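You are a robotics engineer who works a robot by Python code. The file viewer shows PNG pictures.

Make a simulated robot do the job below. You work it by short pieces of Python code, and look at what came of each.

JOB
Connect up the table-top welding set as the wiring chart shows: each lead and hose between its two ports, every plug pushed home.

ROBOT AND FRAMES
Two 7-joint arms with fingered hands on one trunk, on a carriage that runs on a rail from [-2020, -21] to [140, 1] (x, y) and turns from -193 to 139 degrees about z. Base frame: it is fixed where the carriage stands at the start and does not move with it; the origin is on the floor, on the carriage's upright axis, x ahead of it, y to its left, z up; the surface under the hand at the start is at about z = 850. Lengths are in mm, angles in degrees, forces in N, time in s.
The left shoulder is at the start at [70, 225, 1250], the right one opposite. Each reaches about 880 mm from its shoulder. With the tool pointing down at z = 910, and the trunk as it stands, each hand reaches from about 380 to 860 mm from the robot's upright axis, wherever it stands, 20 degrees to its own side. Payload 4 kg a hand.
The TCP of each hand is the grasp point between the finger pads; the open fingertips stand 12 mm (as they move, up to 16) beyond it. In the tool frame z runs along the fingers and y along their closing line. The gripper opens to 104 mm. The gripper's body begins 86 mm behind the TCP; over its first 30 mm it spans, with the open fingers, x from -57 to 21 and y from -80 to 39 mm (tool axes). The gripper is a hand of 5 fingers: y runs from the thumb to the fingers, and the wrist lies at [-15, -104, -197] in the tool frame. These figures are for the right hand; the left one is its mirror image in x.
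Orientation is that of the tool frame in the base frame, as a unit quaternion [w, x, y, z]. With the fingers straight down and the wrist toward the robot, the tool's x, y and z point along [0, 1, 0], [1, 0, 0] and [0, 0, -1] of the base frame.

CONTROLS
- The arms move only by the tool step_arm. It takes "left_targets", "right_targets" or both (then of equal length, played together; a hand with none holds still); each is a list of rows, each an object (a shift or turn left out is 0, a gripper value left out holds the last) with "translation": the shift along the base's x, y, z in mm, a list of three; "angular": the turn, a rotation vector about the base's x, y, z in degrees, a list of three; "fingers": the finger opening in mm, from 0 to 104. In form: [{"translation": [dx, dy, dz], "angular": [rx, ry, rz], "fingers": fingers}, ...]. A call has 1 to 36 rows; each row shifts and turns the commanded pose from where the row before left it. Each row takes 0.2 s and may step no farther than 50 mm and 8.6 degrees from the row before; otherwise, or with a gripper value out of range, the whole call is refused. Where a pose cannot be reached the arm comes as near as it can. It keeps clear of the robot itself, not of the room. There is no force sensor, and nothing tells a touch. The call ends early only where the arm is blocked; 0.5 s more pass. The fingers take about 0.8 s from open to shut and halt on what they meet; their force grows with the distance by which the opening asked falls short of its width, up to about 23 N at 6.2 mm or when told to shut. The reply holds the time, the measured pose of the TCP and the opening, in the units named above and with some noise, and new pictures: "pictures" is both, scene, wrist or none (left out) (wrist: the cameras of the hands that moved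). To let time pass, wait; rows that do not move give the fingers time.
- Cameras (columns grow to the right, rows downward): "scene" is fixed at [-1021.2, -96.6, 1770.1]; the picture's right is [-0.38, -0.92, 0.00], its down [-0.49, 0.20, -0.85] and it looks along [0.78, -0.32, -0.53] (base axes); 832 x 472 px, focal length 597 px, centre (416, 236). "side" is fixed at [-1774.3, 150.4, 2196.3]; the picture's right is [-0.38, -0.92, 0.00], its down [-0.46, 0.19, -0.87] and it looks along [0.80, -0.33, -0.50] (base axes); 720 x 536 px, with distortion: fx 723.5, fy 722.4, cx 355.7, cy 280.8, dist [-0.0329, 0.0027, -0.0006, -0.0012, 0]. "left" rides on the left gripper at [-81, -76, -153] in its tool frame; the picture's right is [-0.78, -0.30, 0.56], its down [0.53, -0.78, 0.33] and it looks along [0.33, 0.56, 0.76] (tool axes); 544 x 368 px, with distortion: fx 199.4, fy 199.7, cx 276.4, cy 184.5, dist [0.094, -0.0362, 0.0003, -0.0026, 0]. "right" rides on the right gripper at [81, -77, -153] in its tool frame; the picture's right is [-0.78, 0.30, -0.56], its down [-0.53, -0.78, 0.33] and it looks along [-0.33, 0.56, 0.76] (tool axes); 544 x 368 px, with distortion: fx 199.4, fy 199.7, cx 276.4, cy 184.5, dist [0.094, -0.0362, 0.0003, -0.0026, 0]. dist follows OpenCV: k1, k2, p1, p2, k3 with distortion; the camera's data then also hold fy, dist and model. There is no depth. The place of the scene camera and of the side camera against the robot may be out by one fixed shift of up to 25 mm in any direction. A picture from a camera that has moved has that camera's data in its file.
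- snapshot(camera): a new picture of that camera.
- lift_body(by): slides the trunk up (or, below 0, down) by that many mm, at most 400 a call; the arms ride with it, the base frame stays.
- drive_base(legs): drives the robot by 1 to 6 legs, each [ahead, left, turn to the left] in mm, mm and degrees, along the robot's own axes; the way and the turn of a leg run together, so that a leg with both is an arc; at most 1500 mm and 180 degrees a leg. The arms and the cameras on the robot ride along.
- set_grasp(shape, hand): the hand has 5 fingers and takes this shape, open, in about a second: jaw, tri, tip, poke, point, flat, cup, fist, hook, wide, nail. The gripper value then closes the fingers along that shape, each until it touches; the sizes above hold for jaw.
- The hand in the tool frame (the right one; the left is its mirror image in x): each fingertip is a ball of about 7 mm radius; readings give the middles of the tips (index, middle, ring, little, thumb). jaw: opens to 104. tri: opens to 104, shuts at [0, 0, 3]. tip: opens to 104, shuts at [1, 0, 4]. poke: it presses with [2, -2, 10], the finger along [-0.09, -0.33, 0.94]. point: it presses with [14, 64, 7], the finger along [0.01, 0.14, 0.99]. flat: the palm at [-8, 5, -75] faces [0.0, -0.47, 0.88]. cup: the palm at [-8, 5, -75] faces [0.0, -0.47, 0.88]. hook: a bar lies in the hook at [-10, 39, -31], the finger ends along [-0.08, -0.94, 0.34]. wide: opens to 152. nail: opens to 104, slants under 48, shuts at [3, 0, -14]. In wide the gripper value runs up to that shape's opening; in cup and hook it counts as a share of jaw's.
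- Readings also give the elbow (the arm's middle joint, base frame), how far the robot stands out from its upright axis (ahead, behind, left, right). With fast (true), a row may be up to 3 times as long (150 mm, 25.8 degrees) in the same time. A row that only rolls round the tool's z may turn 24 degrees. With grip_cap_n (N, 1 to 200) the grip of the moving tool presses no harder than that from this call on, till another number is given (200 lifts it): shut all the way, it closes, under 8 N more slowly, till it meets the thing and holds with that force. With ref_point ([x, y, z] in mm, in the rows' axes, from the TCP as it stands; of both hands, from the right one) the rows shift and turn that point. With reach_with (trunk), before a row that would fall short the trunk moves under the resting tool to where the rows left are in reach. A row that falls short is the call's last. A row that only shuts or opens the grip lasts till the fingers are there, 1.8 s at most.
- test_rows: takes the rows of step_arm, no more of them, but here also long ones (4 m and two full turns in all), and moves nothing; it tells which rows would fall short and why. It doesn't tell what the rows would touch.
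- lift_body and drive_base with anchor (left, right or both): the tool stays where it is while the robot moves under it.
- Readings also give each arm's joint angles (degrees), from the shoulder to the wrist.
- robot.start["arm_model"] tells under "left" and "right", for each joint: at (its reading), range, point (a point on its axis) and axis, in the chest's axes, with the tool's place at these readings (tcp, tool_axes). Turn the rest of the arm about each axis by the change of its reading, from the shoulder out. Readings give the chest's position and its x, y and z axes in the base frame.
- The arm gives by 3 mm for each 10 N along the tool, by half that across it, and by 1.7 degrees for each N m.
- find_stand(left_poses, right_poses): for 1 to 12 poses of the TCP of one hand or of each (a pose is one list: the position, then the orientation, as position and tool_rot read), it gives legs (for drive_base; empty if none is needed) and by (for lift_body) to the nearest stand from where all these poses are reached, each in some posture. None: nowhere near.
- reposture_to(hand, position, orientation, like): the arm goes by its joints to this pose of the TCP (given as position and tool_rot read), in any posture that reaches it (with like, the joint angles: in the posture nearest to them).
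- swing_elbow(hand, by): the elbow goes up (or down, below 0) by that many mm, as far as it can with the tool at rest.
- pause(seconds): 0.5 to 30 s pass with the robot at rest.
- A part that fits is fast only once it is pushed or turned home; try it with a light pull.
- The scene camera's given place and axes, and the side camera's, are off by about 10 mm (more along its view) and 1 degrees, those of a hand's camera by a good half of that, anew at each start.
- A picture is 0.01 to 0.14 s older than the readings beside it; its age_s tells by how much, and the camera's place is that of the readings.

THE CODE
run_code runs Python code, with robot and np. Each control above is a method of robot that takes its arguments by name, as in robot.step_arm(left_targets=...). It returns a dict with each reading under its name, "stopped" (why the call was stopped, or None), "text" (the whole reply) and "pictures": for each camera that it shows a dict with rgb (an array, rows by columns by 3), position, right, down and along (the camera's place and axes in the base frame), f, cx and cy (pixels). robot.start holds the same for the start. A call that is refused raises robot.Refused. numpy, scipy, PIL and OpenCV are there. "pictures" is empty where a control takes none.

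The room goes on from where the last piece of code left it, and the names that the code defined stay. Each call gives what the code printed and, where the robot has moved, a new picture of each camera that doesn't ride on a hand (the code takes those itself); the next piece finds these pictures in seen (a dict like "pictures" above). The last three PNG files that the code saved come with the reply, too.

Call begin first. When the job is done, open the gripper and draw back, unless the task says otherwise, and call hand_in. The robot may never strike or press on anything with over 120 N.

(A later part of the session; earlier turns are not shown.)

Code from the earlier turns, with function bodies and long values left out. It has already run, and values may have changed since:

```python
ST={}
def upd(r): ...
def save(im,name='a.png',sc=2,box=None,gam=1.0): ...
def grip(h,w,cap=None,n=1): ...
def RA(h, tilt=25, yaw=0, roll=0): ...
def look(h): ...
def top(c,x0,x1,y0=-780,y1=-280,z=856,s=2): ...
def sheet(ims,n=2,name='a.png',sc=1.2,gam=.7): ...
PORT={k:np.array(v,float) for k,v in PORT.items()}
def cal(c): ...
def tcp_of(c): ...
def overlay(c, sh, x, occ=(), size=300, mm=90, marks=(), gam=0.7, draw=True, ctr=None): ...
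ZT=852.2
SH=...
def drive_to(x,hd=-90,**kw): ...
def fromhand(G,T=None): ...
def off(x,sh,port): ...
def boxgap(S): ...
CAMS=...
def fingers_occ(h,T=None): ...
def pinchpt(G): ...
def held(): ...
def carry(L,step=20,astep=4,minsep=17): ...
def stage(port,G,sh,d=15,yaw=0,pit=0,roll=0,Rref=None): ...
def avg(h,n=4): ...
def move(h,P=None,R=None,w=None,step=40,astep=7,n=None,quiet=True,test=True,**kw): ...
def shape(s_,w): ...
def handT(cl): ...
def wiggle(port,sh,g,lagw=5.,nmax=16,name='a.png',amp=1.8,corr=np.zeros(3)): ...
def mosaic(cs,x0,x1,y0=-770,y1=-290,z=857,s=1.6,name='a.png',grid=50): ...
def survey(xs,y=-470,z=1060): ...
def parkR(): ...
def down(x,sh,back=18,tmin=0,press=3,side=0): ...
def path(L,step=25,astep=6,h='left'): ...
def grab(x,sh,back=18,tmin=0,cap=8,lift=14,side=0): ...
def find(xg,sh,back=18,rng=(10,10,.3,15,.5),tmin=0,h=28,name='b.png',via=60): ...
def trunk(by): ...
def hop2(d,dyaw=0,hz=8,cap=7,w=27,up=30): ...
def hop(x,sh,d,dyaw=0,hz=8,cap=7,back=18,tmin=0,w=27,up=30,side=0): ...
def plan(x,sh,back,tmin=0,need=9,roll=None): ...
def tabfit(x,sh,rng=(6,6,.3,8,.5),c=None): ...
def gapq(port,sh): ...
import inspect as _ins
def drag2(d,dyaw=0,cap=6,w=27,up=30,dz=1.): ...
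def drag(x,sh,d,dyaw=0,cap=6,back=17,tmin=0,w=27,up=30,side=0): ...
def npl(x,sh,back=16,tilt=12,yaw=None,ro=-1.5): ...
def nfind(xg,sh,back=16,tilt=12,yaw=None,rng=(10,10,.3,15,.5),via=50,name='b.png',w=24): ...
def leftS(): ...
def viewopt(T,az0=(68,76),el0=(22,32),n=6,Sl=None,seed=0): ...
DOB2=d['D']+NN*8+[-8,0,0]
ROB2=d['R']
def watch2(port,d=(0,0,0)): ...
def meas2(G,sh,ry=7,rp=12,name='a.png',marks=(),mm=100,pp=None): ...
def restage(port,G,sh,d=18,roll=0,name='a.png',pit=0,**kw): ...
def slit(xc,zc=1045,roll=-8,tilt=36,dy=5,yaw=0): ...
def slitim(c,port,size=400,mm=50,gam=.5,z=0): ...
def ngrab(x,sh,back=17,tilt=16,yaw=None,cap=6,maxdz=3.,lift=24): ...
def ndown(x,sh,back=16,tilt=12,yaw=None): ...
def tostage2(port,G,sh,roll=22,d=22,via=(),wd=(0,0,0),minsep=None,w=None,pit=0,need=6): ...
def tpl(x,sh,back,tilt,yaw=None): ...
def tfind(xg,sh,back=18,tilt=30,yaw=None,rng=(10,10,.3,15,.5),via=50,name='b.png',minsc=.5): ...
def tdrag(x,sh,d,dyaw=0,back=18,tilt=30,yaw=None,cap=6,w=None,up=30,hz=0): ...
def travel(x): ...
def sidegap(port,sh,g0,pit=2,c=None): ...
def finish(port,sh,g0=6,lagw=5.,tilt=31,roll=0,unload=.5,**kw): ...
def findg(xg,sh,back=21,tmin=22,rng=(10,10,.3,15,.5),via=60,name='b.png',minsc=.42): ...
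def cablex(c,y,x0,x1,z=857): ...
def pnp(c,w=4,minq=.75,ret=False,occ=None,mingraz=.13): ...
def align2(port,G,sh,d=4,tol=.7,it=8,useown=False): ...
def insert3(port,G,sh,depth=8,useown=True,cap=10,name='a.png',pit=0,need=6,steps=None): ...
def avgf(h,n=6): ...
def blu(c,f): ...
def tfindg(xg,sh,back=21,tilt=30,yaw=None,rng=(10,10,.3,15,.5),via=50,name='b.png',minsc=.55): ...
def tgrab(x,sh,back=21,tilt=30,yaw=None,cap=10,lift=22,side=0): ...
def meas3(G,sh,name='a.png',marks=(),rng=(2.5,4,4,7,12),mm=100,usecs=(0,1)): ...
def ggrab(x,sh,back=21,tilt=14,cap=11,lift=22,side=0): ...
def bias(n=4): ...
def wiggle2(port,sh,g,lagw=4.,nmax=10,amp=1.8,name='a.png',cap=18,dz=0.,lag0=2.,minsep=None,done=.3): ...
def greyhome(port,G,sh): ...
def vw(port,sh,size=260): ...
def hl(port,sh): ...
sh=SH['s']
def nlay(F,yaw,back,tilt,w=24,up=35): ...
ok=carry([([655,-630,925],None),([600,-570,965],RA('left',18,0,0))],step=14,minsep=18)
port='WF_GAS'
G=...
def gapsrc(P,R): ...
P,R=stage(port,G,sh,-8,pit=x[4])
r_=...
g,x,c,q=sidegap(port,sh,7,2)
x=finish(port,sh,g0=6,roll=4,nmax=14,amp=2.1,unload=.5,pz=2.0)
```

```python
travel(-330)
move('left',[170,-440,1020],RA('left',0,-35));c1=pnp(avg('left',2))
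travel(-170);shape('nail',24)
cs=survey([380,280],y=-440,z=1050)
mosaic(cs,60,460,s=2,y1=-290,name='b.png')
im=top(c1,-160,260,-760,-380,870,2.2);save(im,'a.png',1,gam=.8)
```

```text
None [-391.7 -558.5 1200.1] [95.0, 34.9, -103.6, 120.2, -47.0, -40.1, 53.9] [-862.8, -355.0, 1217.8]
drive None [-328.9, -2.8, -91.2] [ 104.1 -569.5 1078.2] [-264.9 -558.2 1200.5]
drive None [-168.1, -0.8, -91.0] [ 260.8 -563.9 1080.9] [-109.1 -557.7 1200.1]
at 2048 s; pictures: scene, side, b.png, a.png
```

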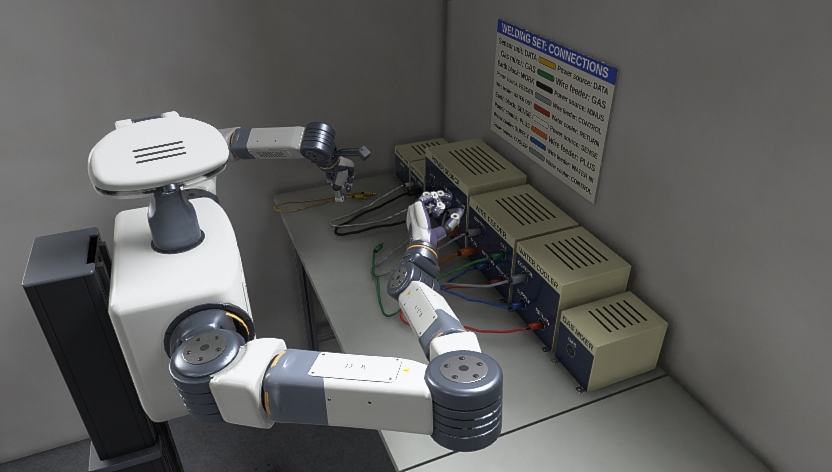

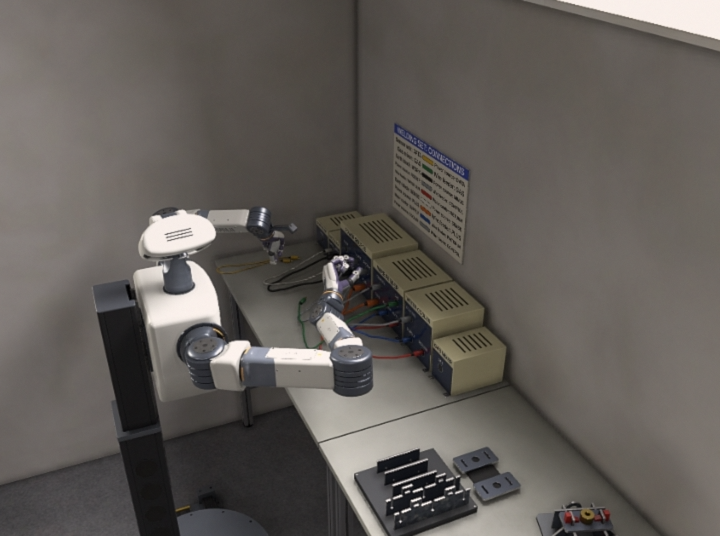

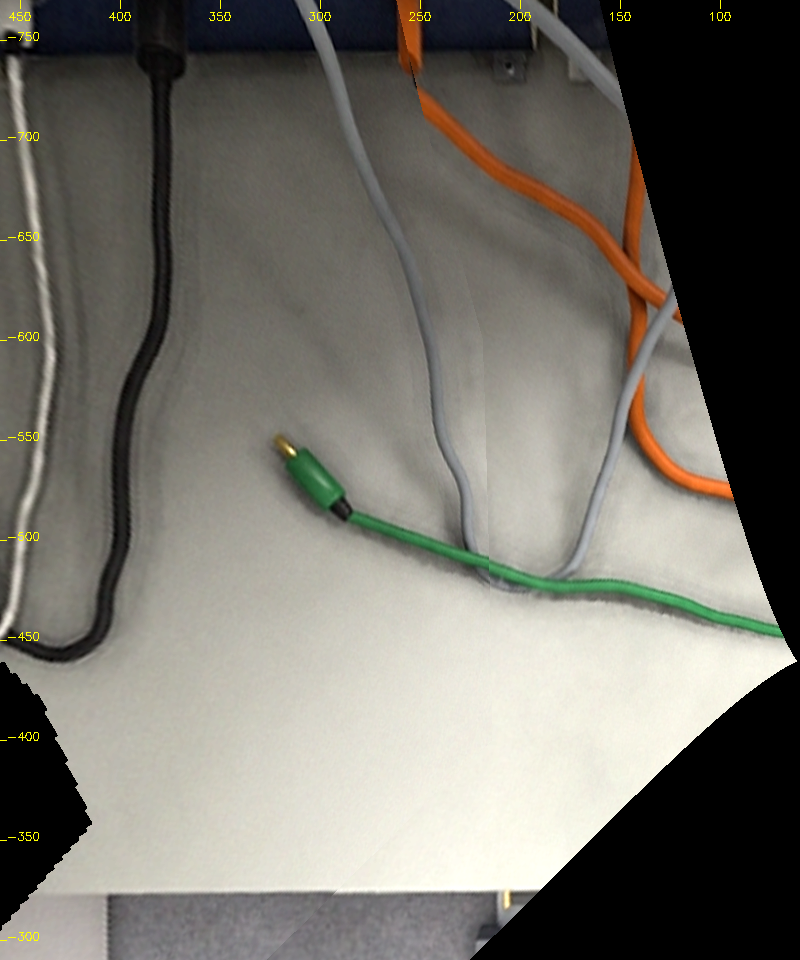

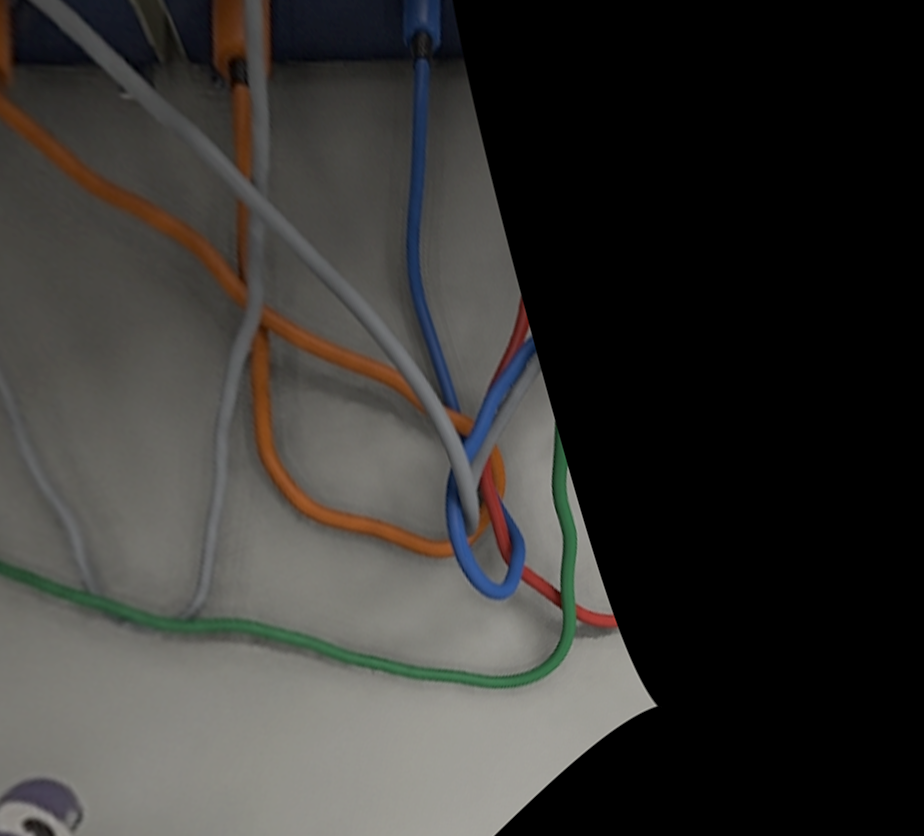

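```python
x=nfind([312,-542,40],sh,back=22,tilt=20,via=40,name='c.png')
G=ngrab(x,sh,22,20,cap=7)
grip('left',0,cap=11)
ok=carry([([290,-510,920],None),([260,-490,965],RA('left',20,10,0))],step=14,minsep=18);assert ok
drive_to(-725);print(held())
c=cal(look('left'));save(overlay(c,sh,fromhand(G,tcp_of(c)),(),380,100,draw=True),'a.png',1)
```

```text
camgap 126.1
plug [ 313.8 -540.2  859.3   42.5    0. ] [0.9] rings None
 z 2.1 lag -0.4; z 0.5 lag 0.5; z -1.5 lag 1.0; z -1.7 lag 3.3;[[-2.2, 18.4, -14.2], [8.3, -4.4, -47.3], [-2.6, -18.5, -15.8]]
pinch [  0.    1.3 -16.8] [-23.9   1.1  -8.1] [0.7]
lifted [[-2.9, 10.3, -12.6], [8.9, -3.7, -54.8], [-3.4, -13.8, -15.5]] 24.1
Traceback (most recent call last):
  File "code215", line 4, in <module>
    ok=carry([([290,-510,920],None),([260,-490,965],RA('left',20,10,0))],step=14,minsep=18);assert ok
  File "code46", line 6, in carry
    if not move('left',P,R,step=step,astep=astep): return False
           ~~~~^^^^^^^^^^^^^^^^^^^^^^^^^^^^^^^^^^
  File "code65", line 21, in move
    raise RuntimeError('NOT IN REACH '+h+' '+t['text'][:330])
RuntimeError: NOT IN REACH left left hand would fall short: row 4, 5 (row 4: joint 6, 7 at its end (1 is at the shoulder); short by 8.0 mm and 0.0 degrees; another posture of the arm reaches the last pose; with reach_with the robot looks for a place from which the rows are in reach)
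left fingertips at the last pose, as now bent (base frame): [[297.0, -504.0, 9
at 2060 s; pictures: scene, side, c.png
```

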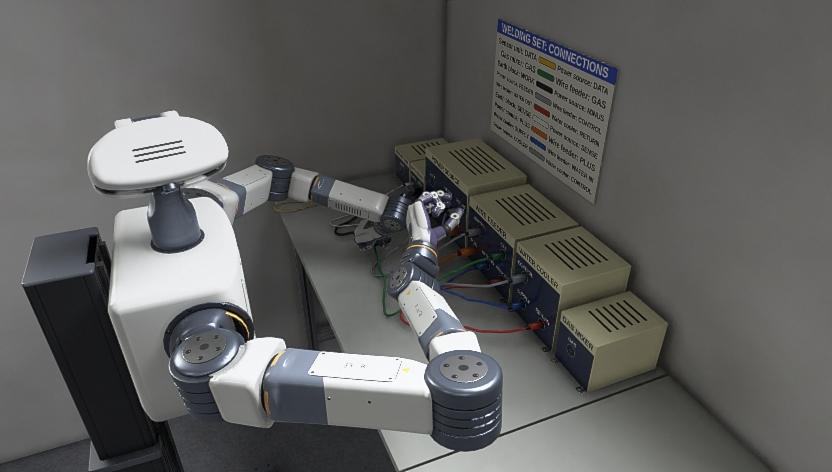

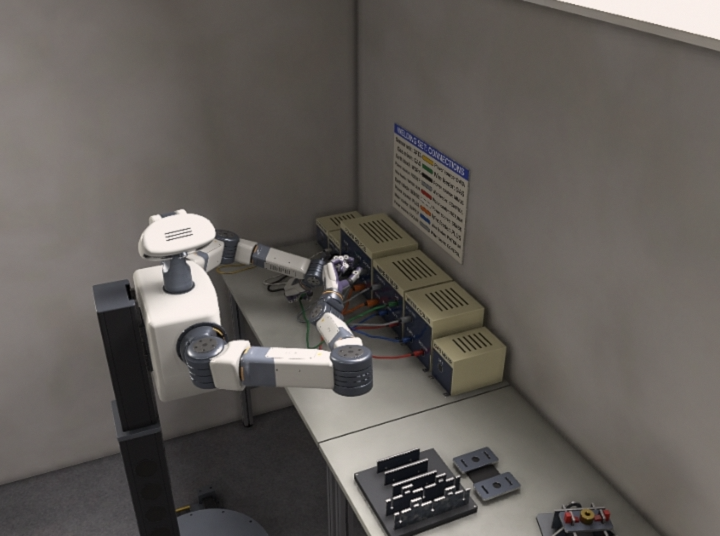

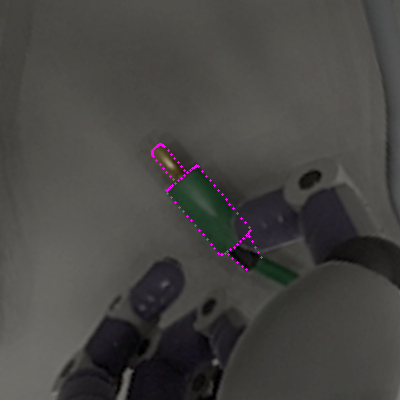

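```python
ok=carry([([298,-525,915],RA('left',20,15,0)),([275,-515,975],RA('left',20,0,0))],step=14,minsep=18);assert ok
drive_to(-725);print(held())
c=cal(look('left'));save(overlay(c,sh,fromhand(G,tcp_of(c)),(),380,100,draw=True),'a.png',1)
```

```text
carried; tips apart 23.8 width 9.5
drive None [-716.0, -6.2, -90.7] [-275.9 -522.1  975.7] [-658.9 -563.6 1200.2]
23.799999999999997
at 2067 s; pictures: scene, side, a.png
```

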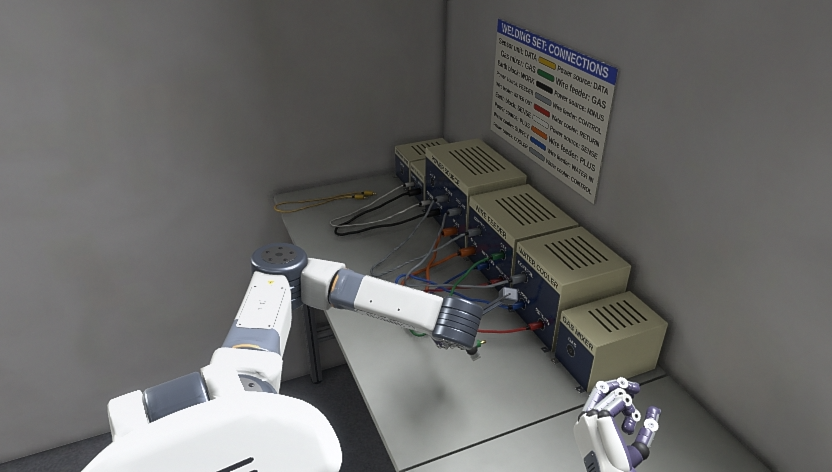

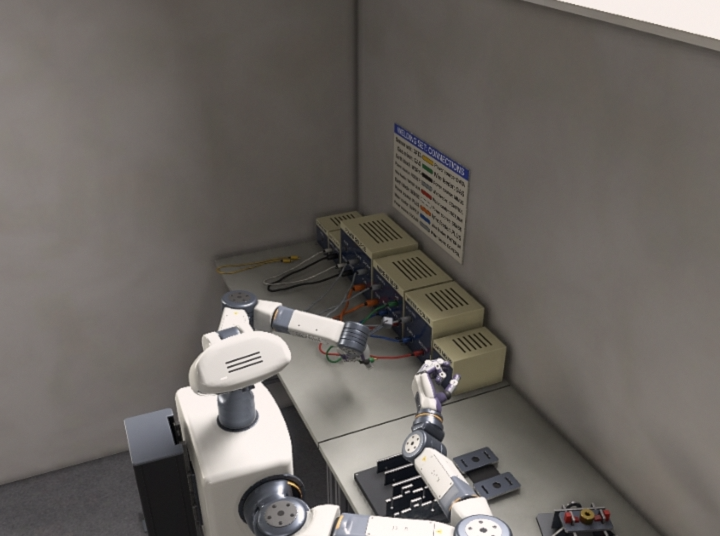

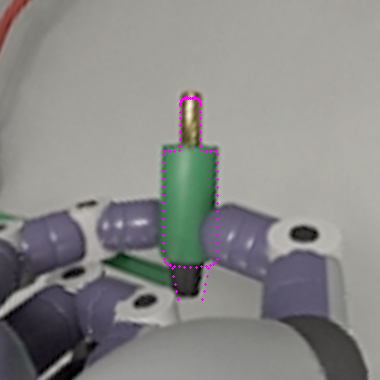

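```python
port='GM_GAS'
G,x=tostage2(port,G,sh,roll=18,d=24,via=[([-290,-610,945],None)])
```

```text
gaps [np.float64(62.3), np.float64(38.3), np.float64(30.3), np.float64(24.5)]
carried; tips apart 23.8 width 8.5
off [-3.9 23.9  0.6 -2.3 -0.2] [0.9 0.9] pinch [  0.   -2.4 -16.3] [-0.93, -0.04, 0.36] [None, 1] 23.8
at 2076 s; pictures: scene, side, a.png
```

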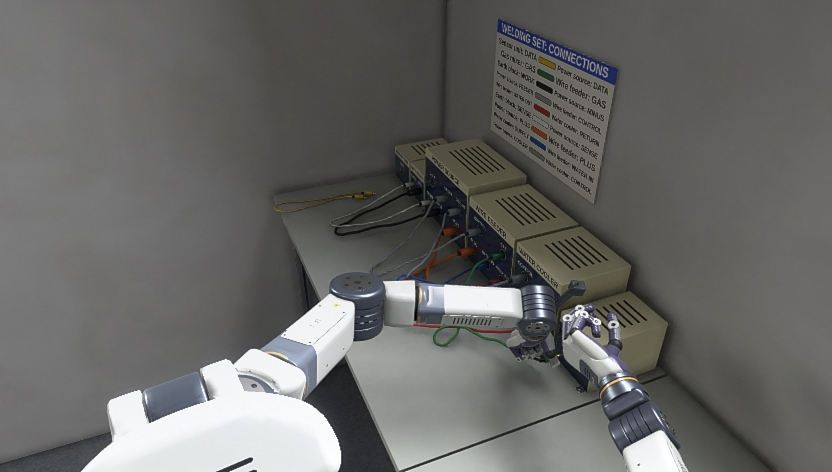

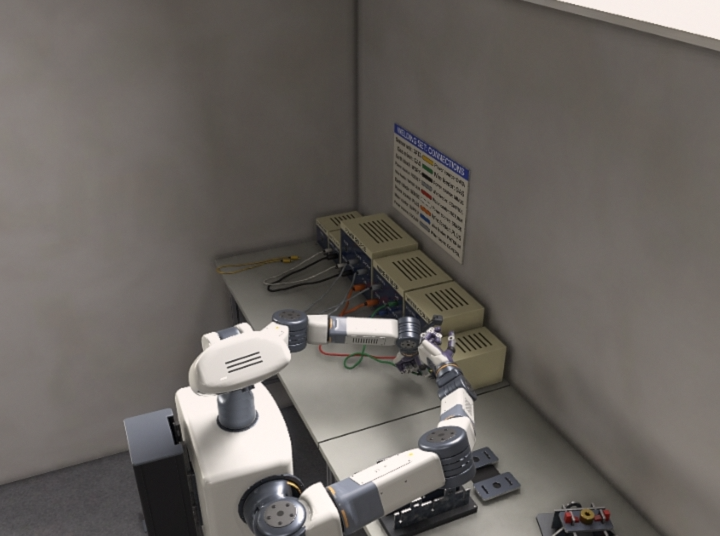

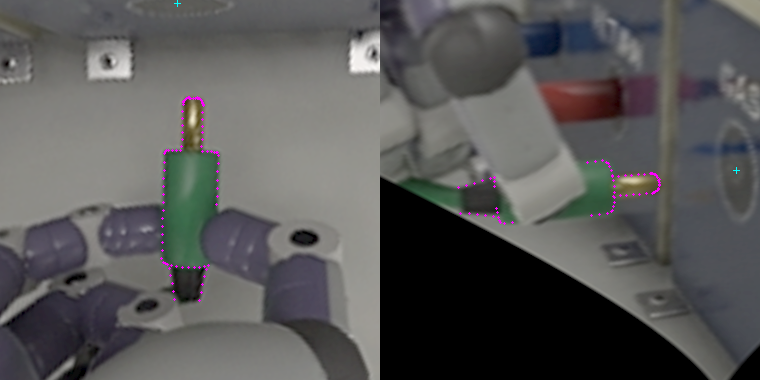

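```python
G,x=restage(port,G,sh,d=14,roll=18,name='b.png')
r=insert3(port,G,sh,depth=8,useown=False,cap=11)
print(r, sidegap(port,sh,sh[3]-r[0])[0])
```

```text
gaps [np.float64(50.1), np.float64(38.8), np.float64(29.8)] tilt 21.0
off [ 0.9 16.3 -1.4  0.3  1.7] [0.9 0.6] pinch [  0.   -1.6 -14.8] [-0.94, -0.06, 0.33] [None, 1] 23.8
 off [-0.8  5.3 -0.8  0.3 -1.2] by readings [-0.7  6.7  0.2] [0.9] [None, 1] 23.8
 off [-0.3  4.6  0.3  0.2 -0.9] by readings [-0.3  6.6 -0. ] [0.9] [None, 1] 23.8
  in 2.6 lag -1.6 apart 23.8;  in 4.1 lag -0.1 apart 23.8;  in 6.3 lag 0.2 apart 23.2;  in 7.7 lag 1.3 apart 24.5;  in 9.3 lag 0.7 apart 24.5;
(np.float64(9.274690743147314), np.float64(0.7253092568526842)) 6.52530925685266
at 2087 s; pictures: scene, side, b.png, a.png
```

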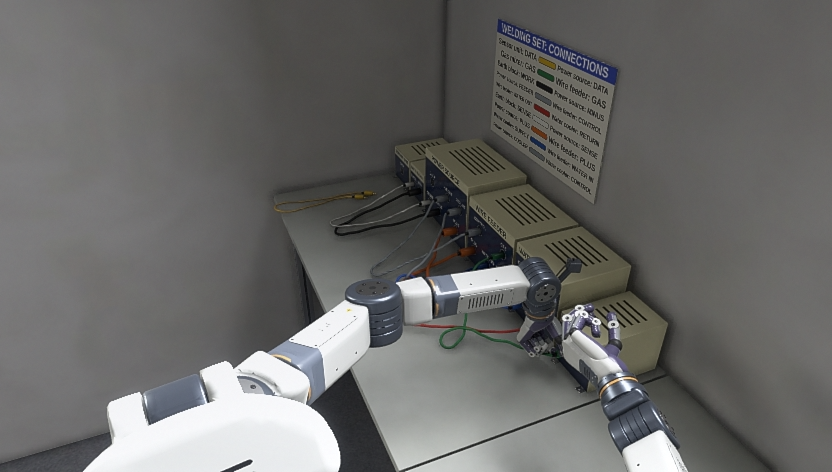

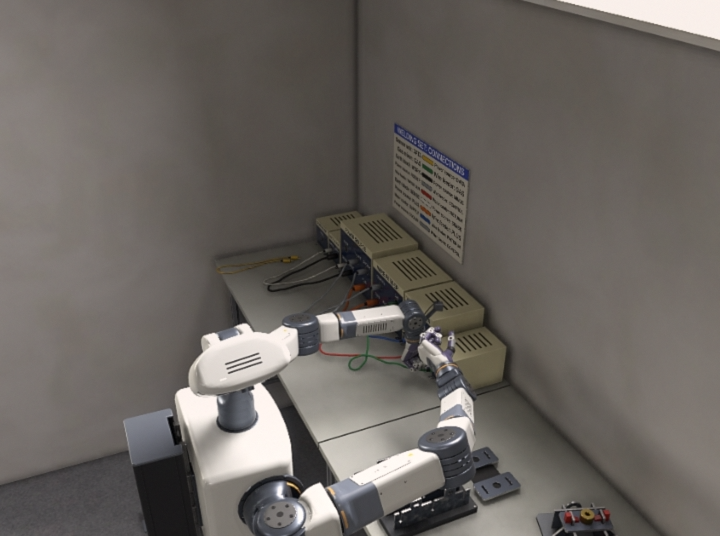

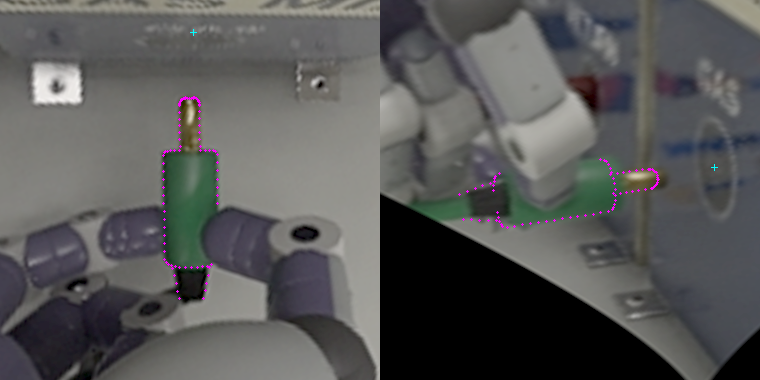

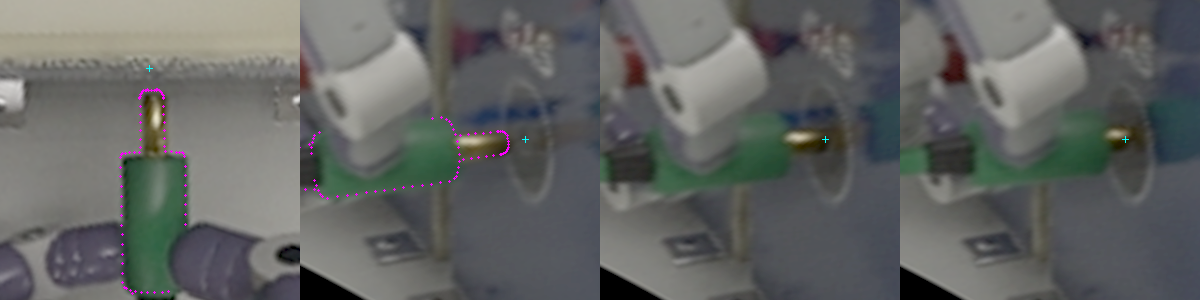

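```python
x=finish(port,sh,g0=6,roll=4,nmax=14,amp=2.1,pz=2.0)
```

```text
GM_GAS gap 6.5 off [ 0.3  6.5 -0.2] [-2.5  3.1] [0.8 0.8]
gap,lag [(8.2, 3.3), (7.3, 3.0), (7.5, 4.5), (7.5, 4.8), (6.0, 4.4), (4.0, 3.5), (4.7, 5.0), (2.7, 3.4), (0.8, 4.1), (-1.0, 3.6), (-1.0, 4.4)] apart 23.2
seated True
GM_GAS gap -2.2 off [ 0.1 -2.2  0.4] [-0.5  0.7] [0.7 0.8]
at 2112 s; pictures: scene, side, b.png, a.png
```

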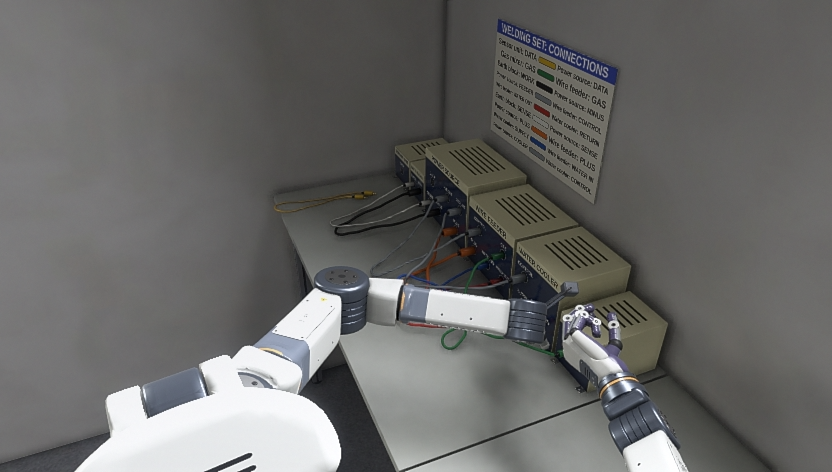

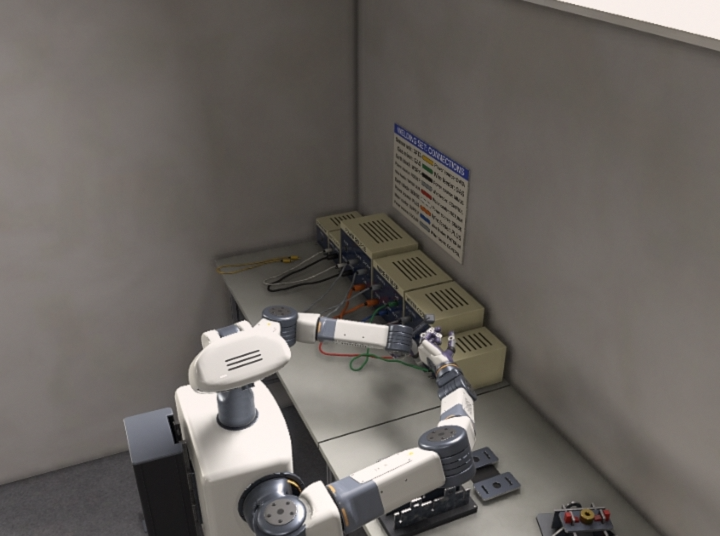

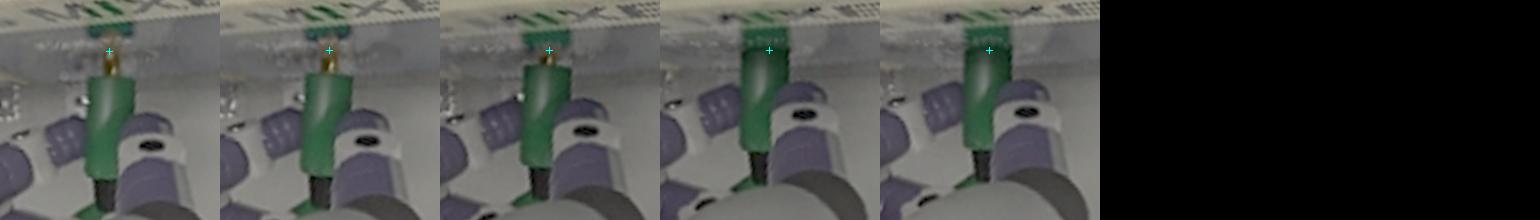

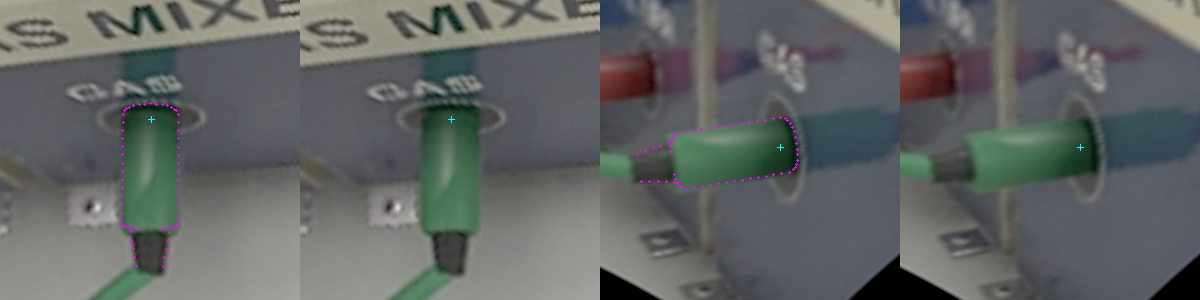

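```python
travel(135)
print(ST['robot x, y, heading'])
cs=survey([570,690],y=-470,z=1070)
mosaic(cs,330,780,s=2.0)
```

```text
drive None [140.3, 4.7, -91.3] [ 565.1 -563.3 1076.8] [ 197.8 -550.  1197.7]
[140.3, 4.7, -91.3]
at 2125 s; pictures: scene, side, a.png
```

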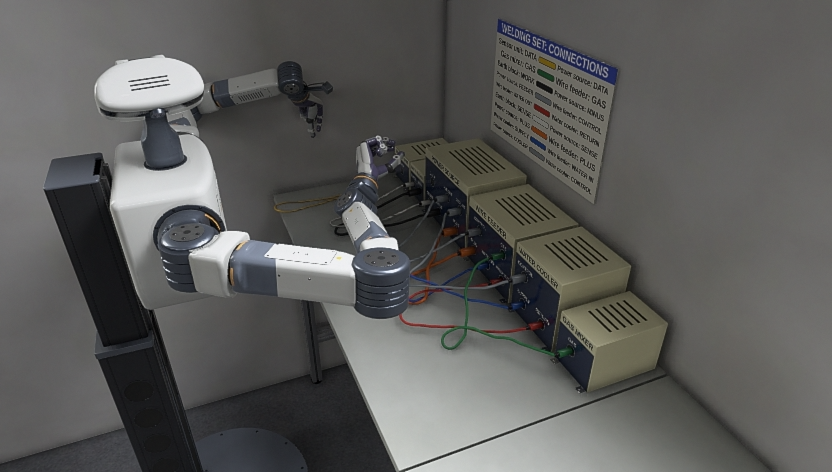

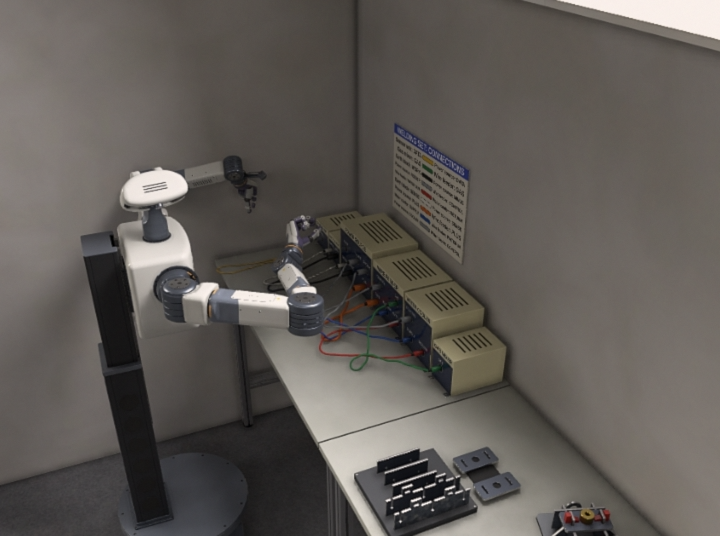

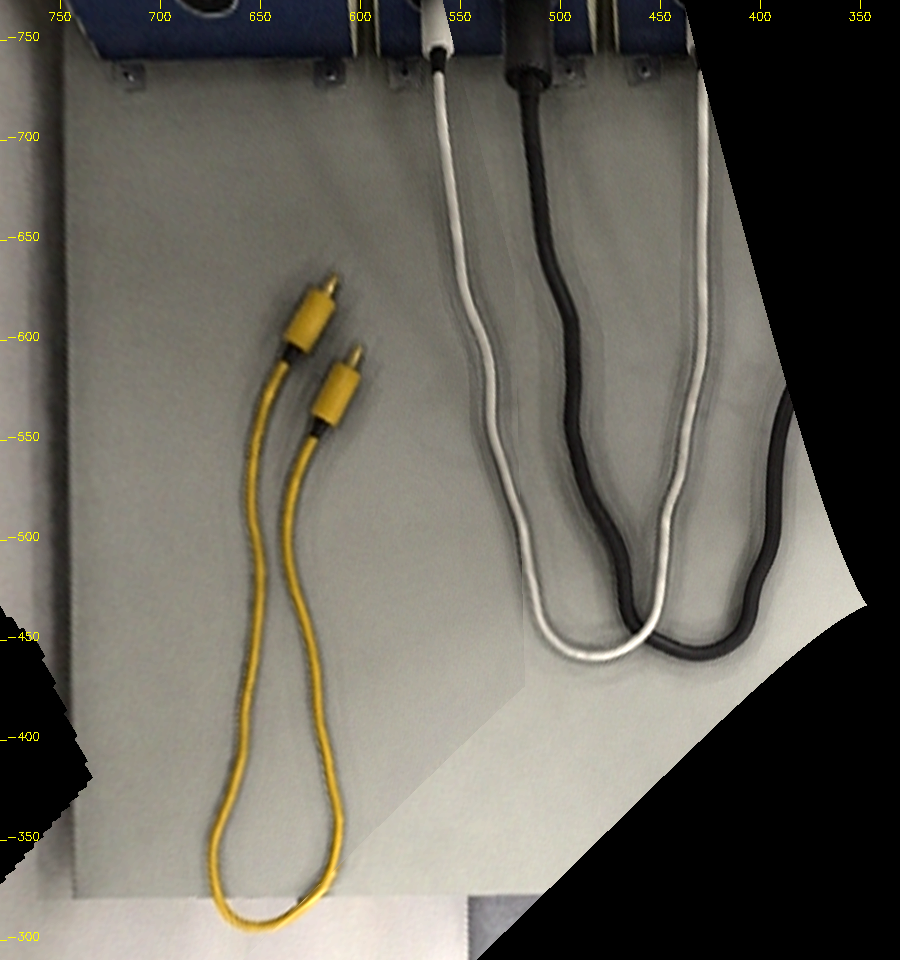

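```python
sh=SH['y']
print(ST['left_shape'],ST['left_elbow'],ST['left_joints'] if 'left_joints' in ST else [k for k in ST])
move('left',[620,-560,930],RA('left',25,-25),step=30)
c=pnp(avg('left',3));print(ST['left_elbow'],c.get('nring'))
xa,_,sa=tabfit(np.array([618,-621,ZT+sh[0],-28,0.]),sh,(10,10,.3,15,.5),c);xb,_,sb=tabfit(np.array([605,-585,ZT+sh[0],-25,0.]),sh,(10,10,.3,15,.5),c)
print(xa,sa,xb,sb)
sheet([overlay(c,sh,xa,(),450,90),overlay(c,sh,xb,(),450,90),overlay(c,sh,xb,(),450,90,draw=False)],3,'a.png',1,gam=1)
```

```text
tip [702.4, -93.5, 1202.1] ['stopped', 'text', 't', 'left_position', 'left_tool_rot', 'left_width', 'left_shape', 'left_fingertips', 'left_joint angles', 'left_elbow', 'right_position', 'right_tool_rot', 'right_width', 'right_shape', 'right_fingertips', 'right_joint angles', 'right_elbow', 'trunk travel left (down, up)', 'robot x, y, heading', 'stands out', 'chest position', 'chest axes', 'arm_model', "right joints allow a turn about the tool's z of", "left joints allow a turn about the tool's z of", 'right hand out of reach, approached as far as the arm can', 'left hand out of reach, approached as far as the arm can']
[695.6, -141.0, 1169.0] 3
[ 618.4 -621.2  858.8  -30.2   -0. ] [0.9] [ 606.6 -584.3  858.8  -26.4   -0. ] [0.7]
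at 2126 s; pictures: scene, side, a.png
```

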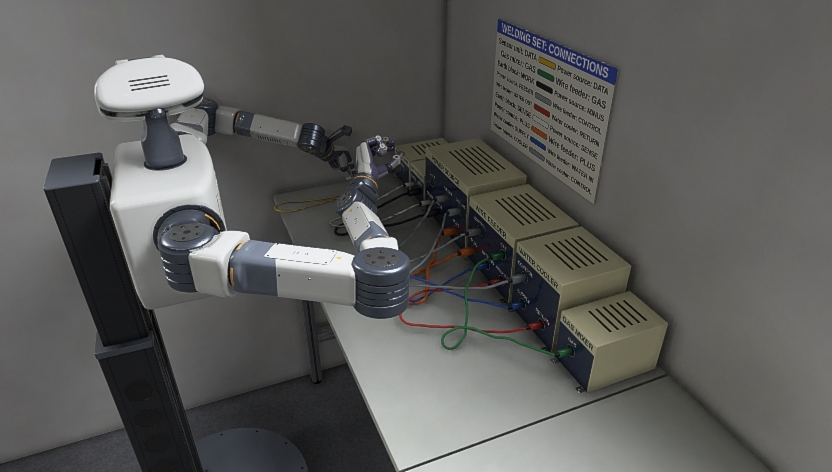

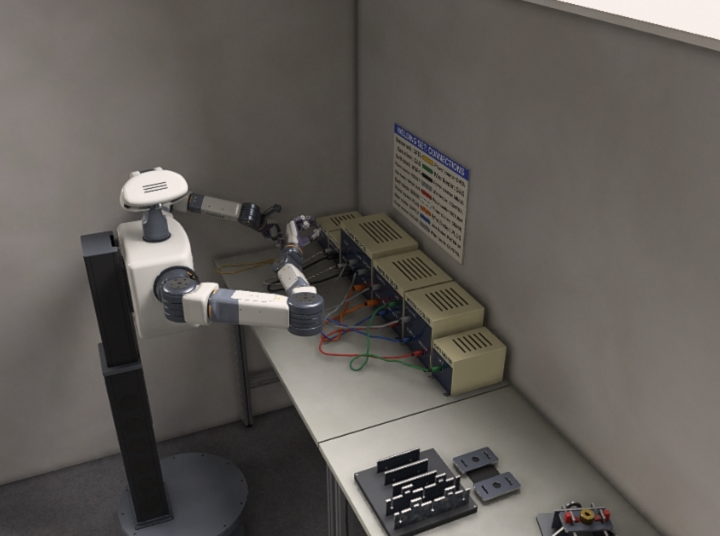

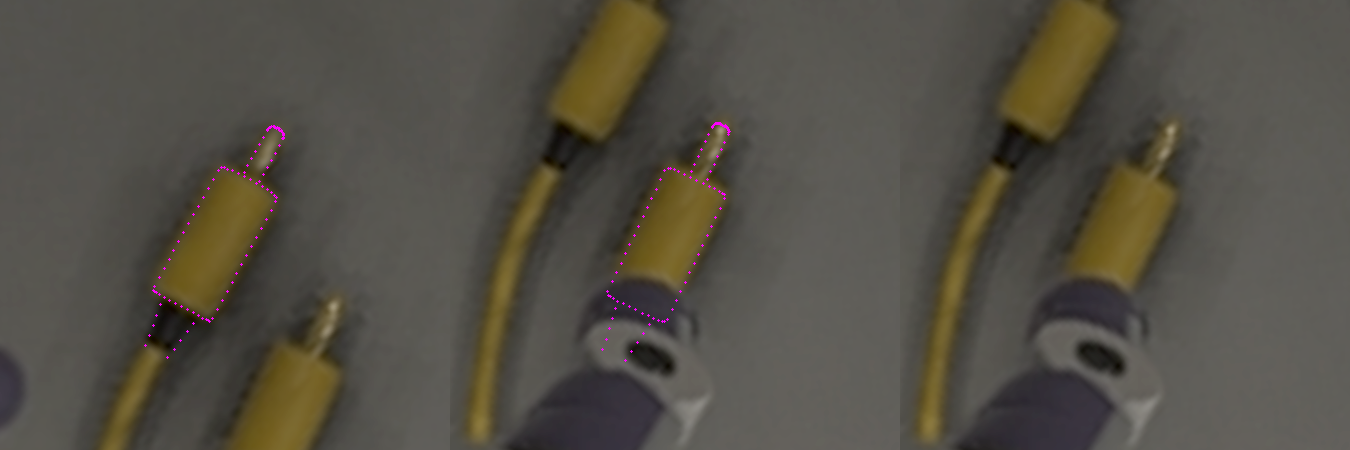

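```python
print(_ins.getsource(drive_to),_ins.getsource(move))
move('left',[600,-550,960],RA('left',22,-20),step=30)
drive_to(60)
shape('nail',24)
move('left',[616,-555,940],RA('left',20,-26),step=20);print(ST['left_elbow'],ST['left_joint angles'])
x=nfind([606.6,-584.3,-26.4],sh,back=21,tilt=20,via=0);print(ST['left_elbow'],ST['left_joint angles'])
```

```text
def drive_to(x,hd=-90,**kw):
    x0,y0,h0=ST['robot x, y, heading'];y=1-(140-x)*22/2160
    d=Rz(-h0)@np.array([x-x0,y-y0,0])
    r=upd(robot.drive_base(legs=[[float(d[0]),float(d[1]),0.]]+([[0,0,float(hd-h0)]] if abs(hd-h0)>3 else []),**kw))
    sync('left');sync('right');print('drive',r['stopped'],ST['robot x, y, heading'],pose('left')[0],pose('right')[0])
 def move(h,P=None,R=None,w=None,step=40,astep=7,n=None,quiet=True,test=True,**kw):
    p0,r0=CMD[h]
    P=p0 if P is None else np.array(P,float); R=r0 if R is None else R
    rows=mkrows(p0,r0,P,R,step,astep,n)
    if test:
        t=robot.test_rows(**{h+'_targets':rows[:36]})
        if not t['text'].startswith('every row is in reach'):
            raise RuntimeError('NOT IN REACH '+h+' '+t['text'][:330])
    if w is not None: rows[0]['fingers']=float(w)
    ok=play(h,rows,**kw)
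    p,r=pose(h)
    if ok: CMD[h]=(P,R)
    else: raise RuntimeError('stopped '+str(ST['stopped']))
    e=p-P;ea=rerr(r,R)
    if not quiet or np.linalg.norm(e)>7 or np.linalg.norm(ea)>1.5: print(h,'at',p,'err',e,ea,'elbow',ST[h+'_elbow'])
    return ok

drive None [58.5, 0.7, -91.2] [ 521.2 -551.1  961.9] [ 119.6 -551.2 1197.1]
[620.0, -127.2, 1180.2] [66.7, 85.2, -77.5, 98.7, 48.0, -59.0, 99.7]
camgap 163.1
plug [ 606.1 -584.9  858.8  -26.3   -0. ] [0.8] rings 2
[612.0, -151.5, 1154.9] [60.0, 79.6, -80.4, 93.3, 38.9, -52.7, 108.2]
at 2135 s; pictures: scene, side, b.png
```

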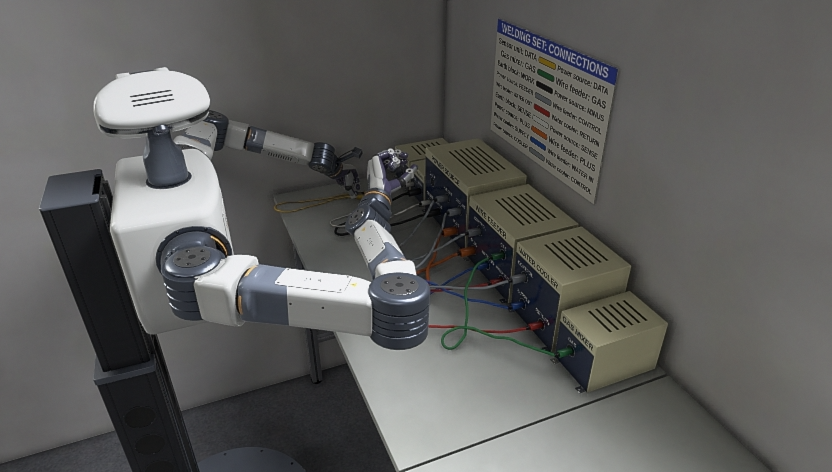

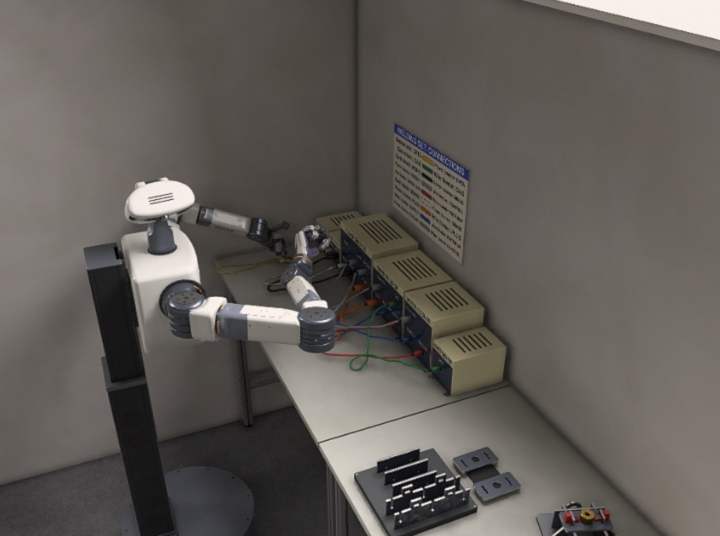

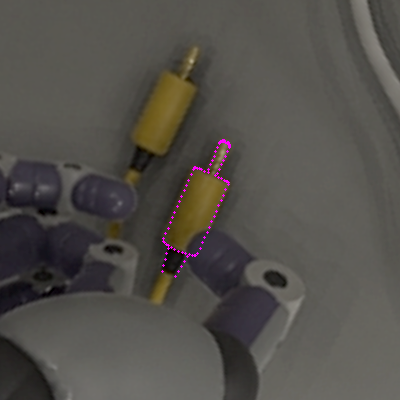

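```python
G=ngrab(x,sh,21,20,cap=7)
grip('left',0,cap=11);print(held(),G)
c=pnp(avg('left',2));T=handT(c);xx=fromhand(G,T)
save(overlay(c,sh,xx,fingers_occ('left',T),450,120),'a.png',1)
```

```text
z 3.4 lag 0.2; z 0.9 lag 0.3; z -0.7 lag 1.2; z -0.9 lag 3.5;[[-2.8, 19.5, -13.5], [9.0, -4.4, -47.3], [-2.1, -19.4, -15.6]]
pinch [  0.    0.2 -15.8] [-23.6  -0.3  -7.3] [0.7]
lifted [[-3.8, 9.4, -12.3], [9.2, -3.0, -55.0], [-3.3, -13.3, -14.9]] 22.7
23.4 (array([-23.3,  -2.1,  -7. ]), array([-0.9, -0. ,  0.3]))
at 2145 s; pictures: scene, side, a.png
```

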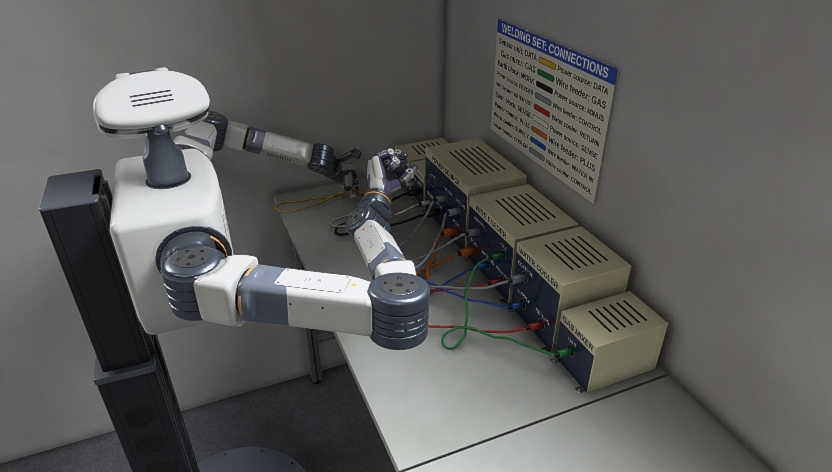

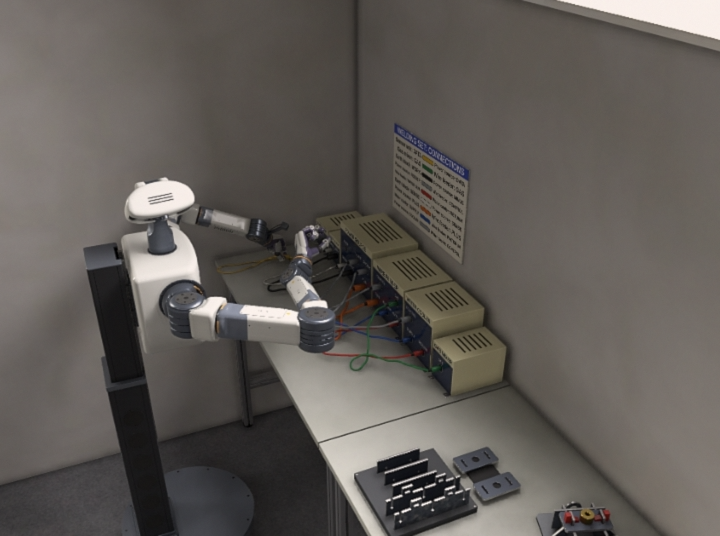

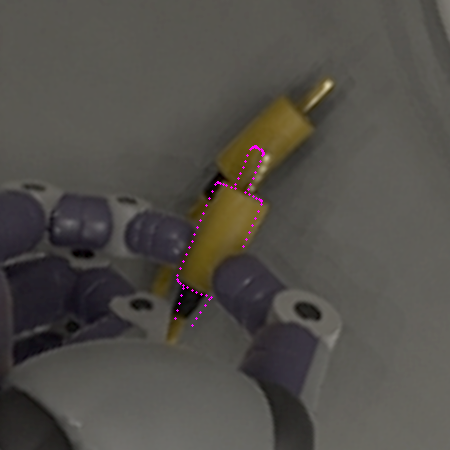

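```python
port='PS_DATA'
ok=carry([([590,-545,930],RA('left',20,-18)),([480,-570,995],RA('left',20,0))],step=14,astep=3.5,minsep=18);print(ok)
drive_to(0)
c=pnp(avg('left',2));T=handT(c);xx=fromhand(G,T)
save(overlay(c,sh,xx,fingers_occ('left',T),450,120),'a.png',1);print(held())
```

```text
carried; tips apart 24.0 width 6.6
True
drive None [1.3, -0.7, -91.3] [ 421.2 -571.2  994.8] [  61.9 -552.5 1196.3]
24.0
at 2151 s; pictures: scene, side, a.png
```

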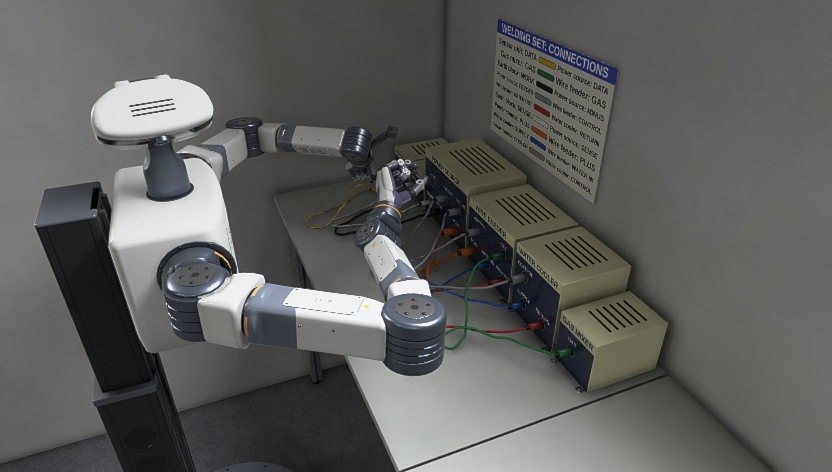

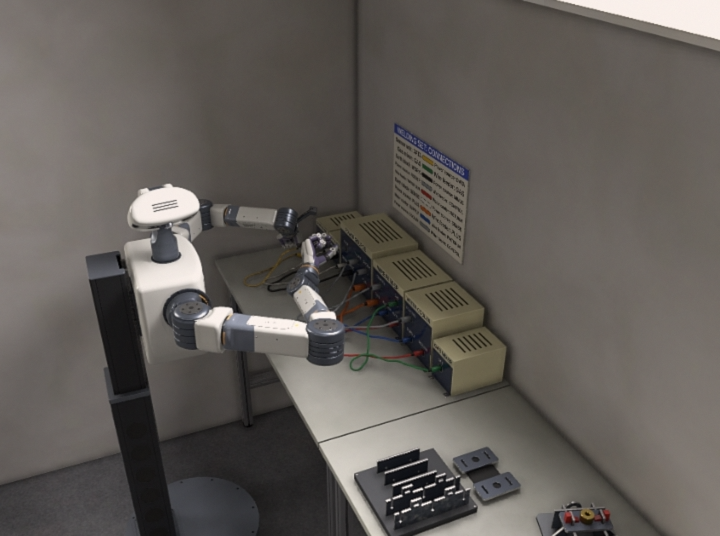

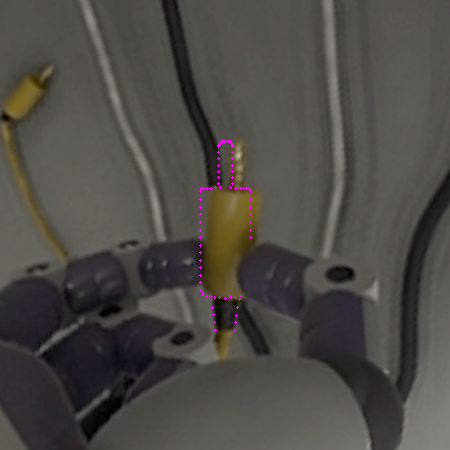

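```python
print(DOB2,ROB2.round(2),CAMS)
cam=ROB2@np.array([81,-77,-153])+PORT[port]+DOB2;print('cam',cam,cam-PORT[port],PORT['PS_FEEDER'],PORT[port])
for nm,p in dict(wrist=[-15,-104,-197],body=[0,0,-100]).items(): print(nm,ROB2@np.array(p)+PORT[port]+DOB2)
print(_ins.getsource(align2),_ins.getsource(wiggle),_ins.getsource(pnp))
```

```text
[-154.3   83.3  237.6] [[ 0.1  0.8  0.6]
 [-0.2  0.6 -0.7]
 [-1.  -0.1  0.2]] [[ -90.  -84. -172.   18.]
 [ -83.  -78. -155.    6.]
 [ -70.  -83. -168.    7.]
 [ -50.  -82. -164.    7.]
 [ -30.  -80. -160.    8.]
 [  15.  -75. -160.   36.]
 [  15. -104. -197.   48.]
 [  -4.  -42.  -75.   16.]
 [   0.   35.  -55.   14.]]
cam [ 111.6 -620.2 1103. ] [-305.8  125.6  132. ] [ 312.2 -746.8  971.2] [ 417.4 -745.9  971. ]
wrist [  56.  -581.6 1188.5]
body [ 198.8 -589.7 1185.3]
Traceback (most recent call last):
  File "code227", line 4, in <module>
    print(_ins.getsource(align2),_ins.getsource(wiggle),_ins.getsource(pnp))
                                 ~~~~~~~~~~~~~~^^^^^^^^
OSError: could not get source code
at 2151 s; pictures: none, as the robot has not moved
```

```python
G,x=tostage2(port,G,sh,roll=18,d=24)
```

```text
gaps [np.float64(60.3), np.float64(36.3), np.float64(28.3), np.float64(24.0)]
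carried; tips apart 24.0 width 6.6
off [-6.5 24.1  0.3 -4.4  2.1] [0.9 0.8] pinch [  0.   -1.5 -13.5] [-0.94, -0.09, 0.33] [1, 1] 24.0
at 2157 s; pictures: scene, side, a.png
```

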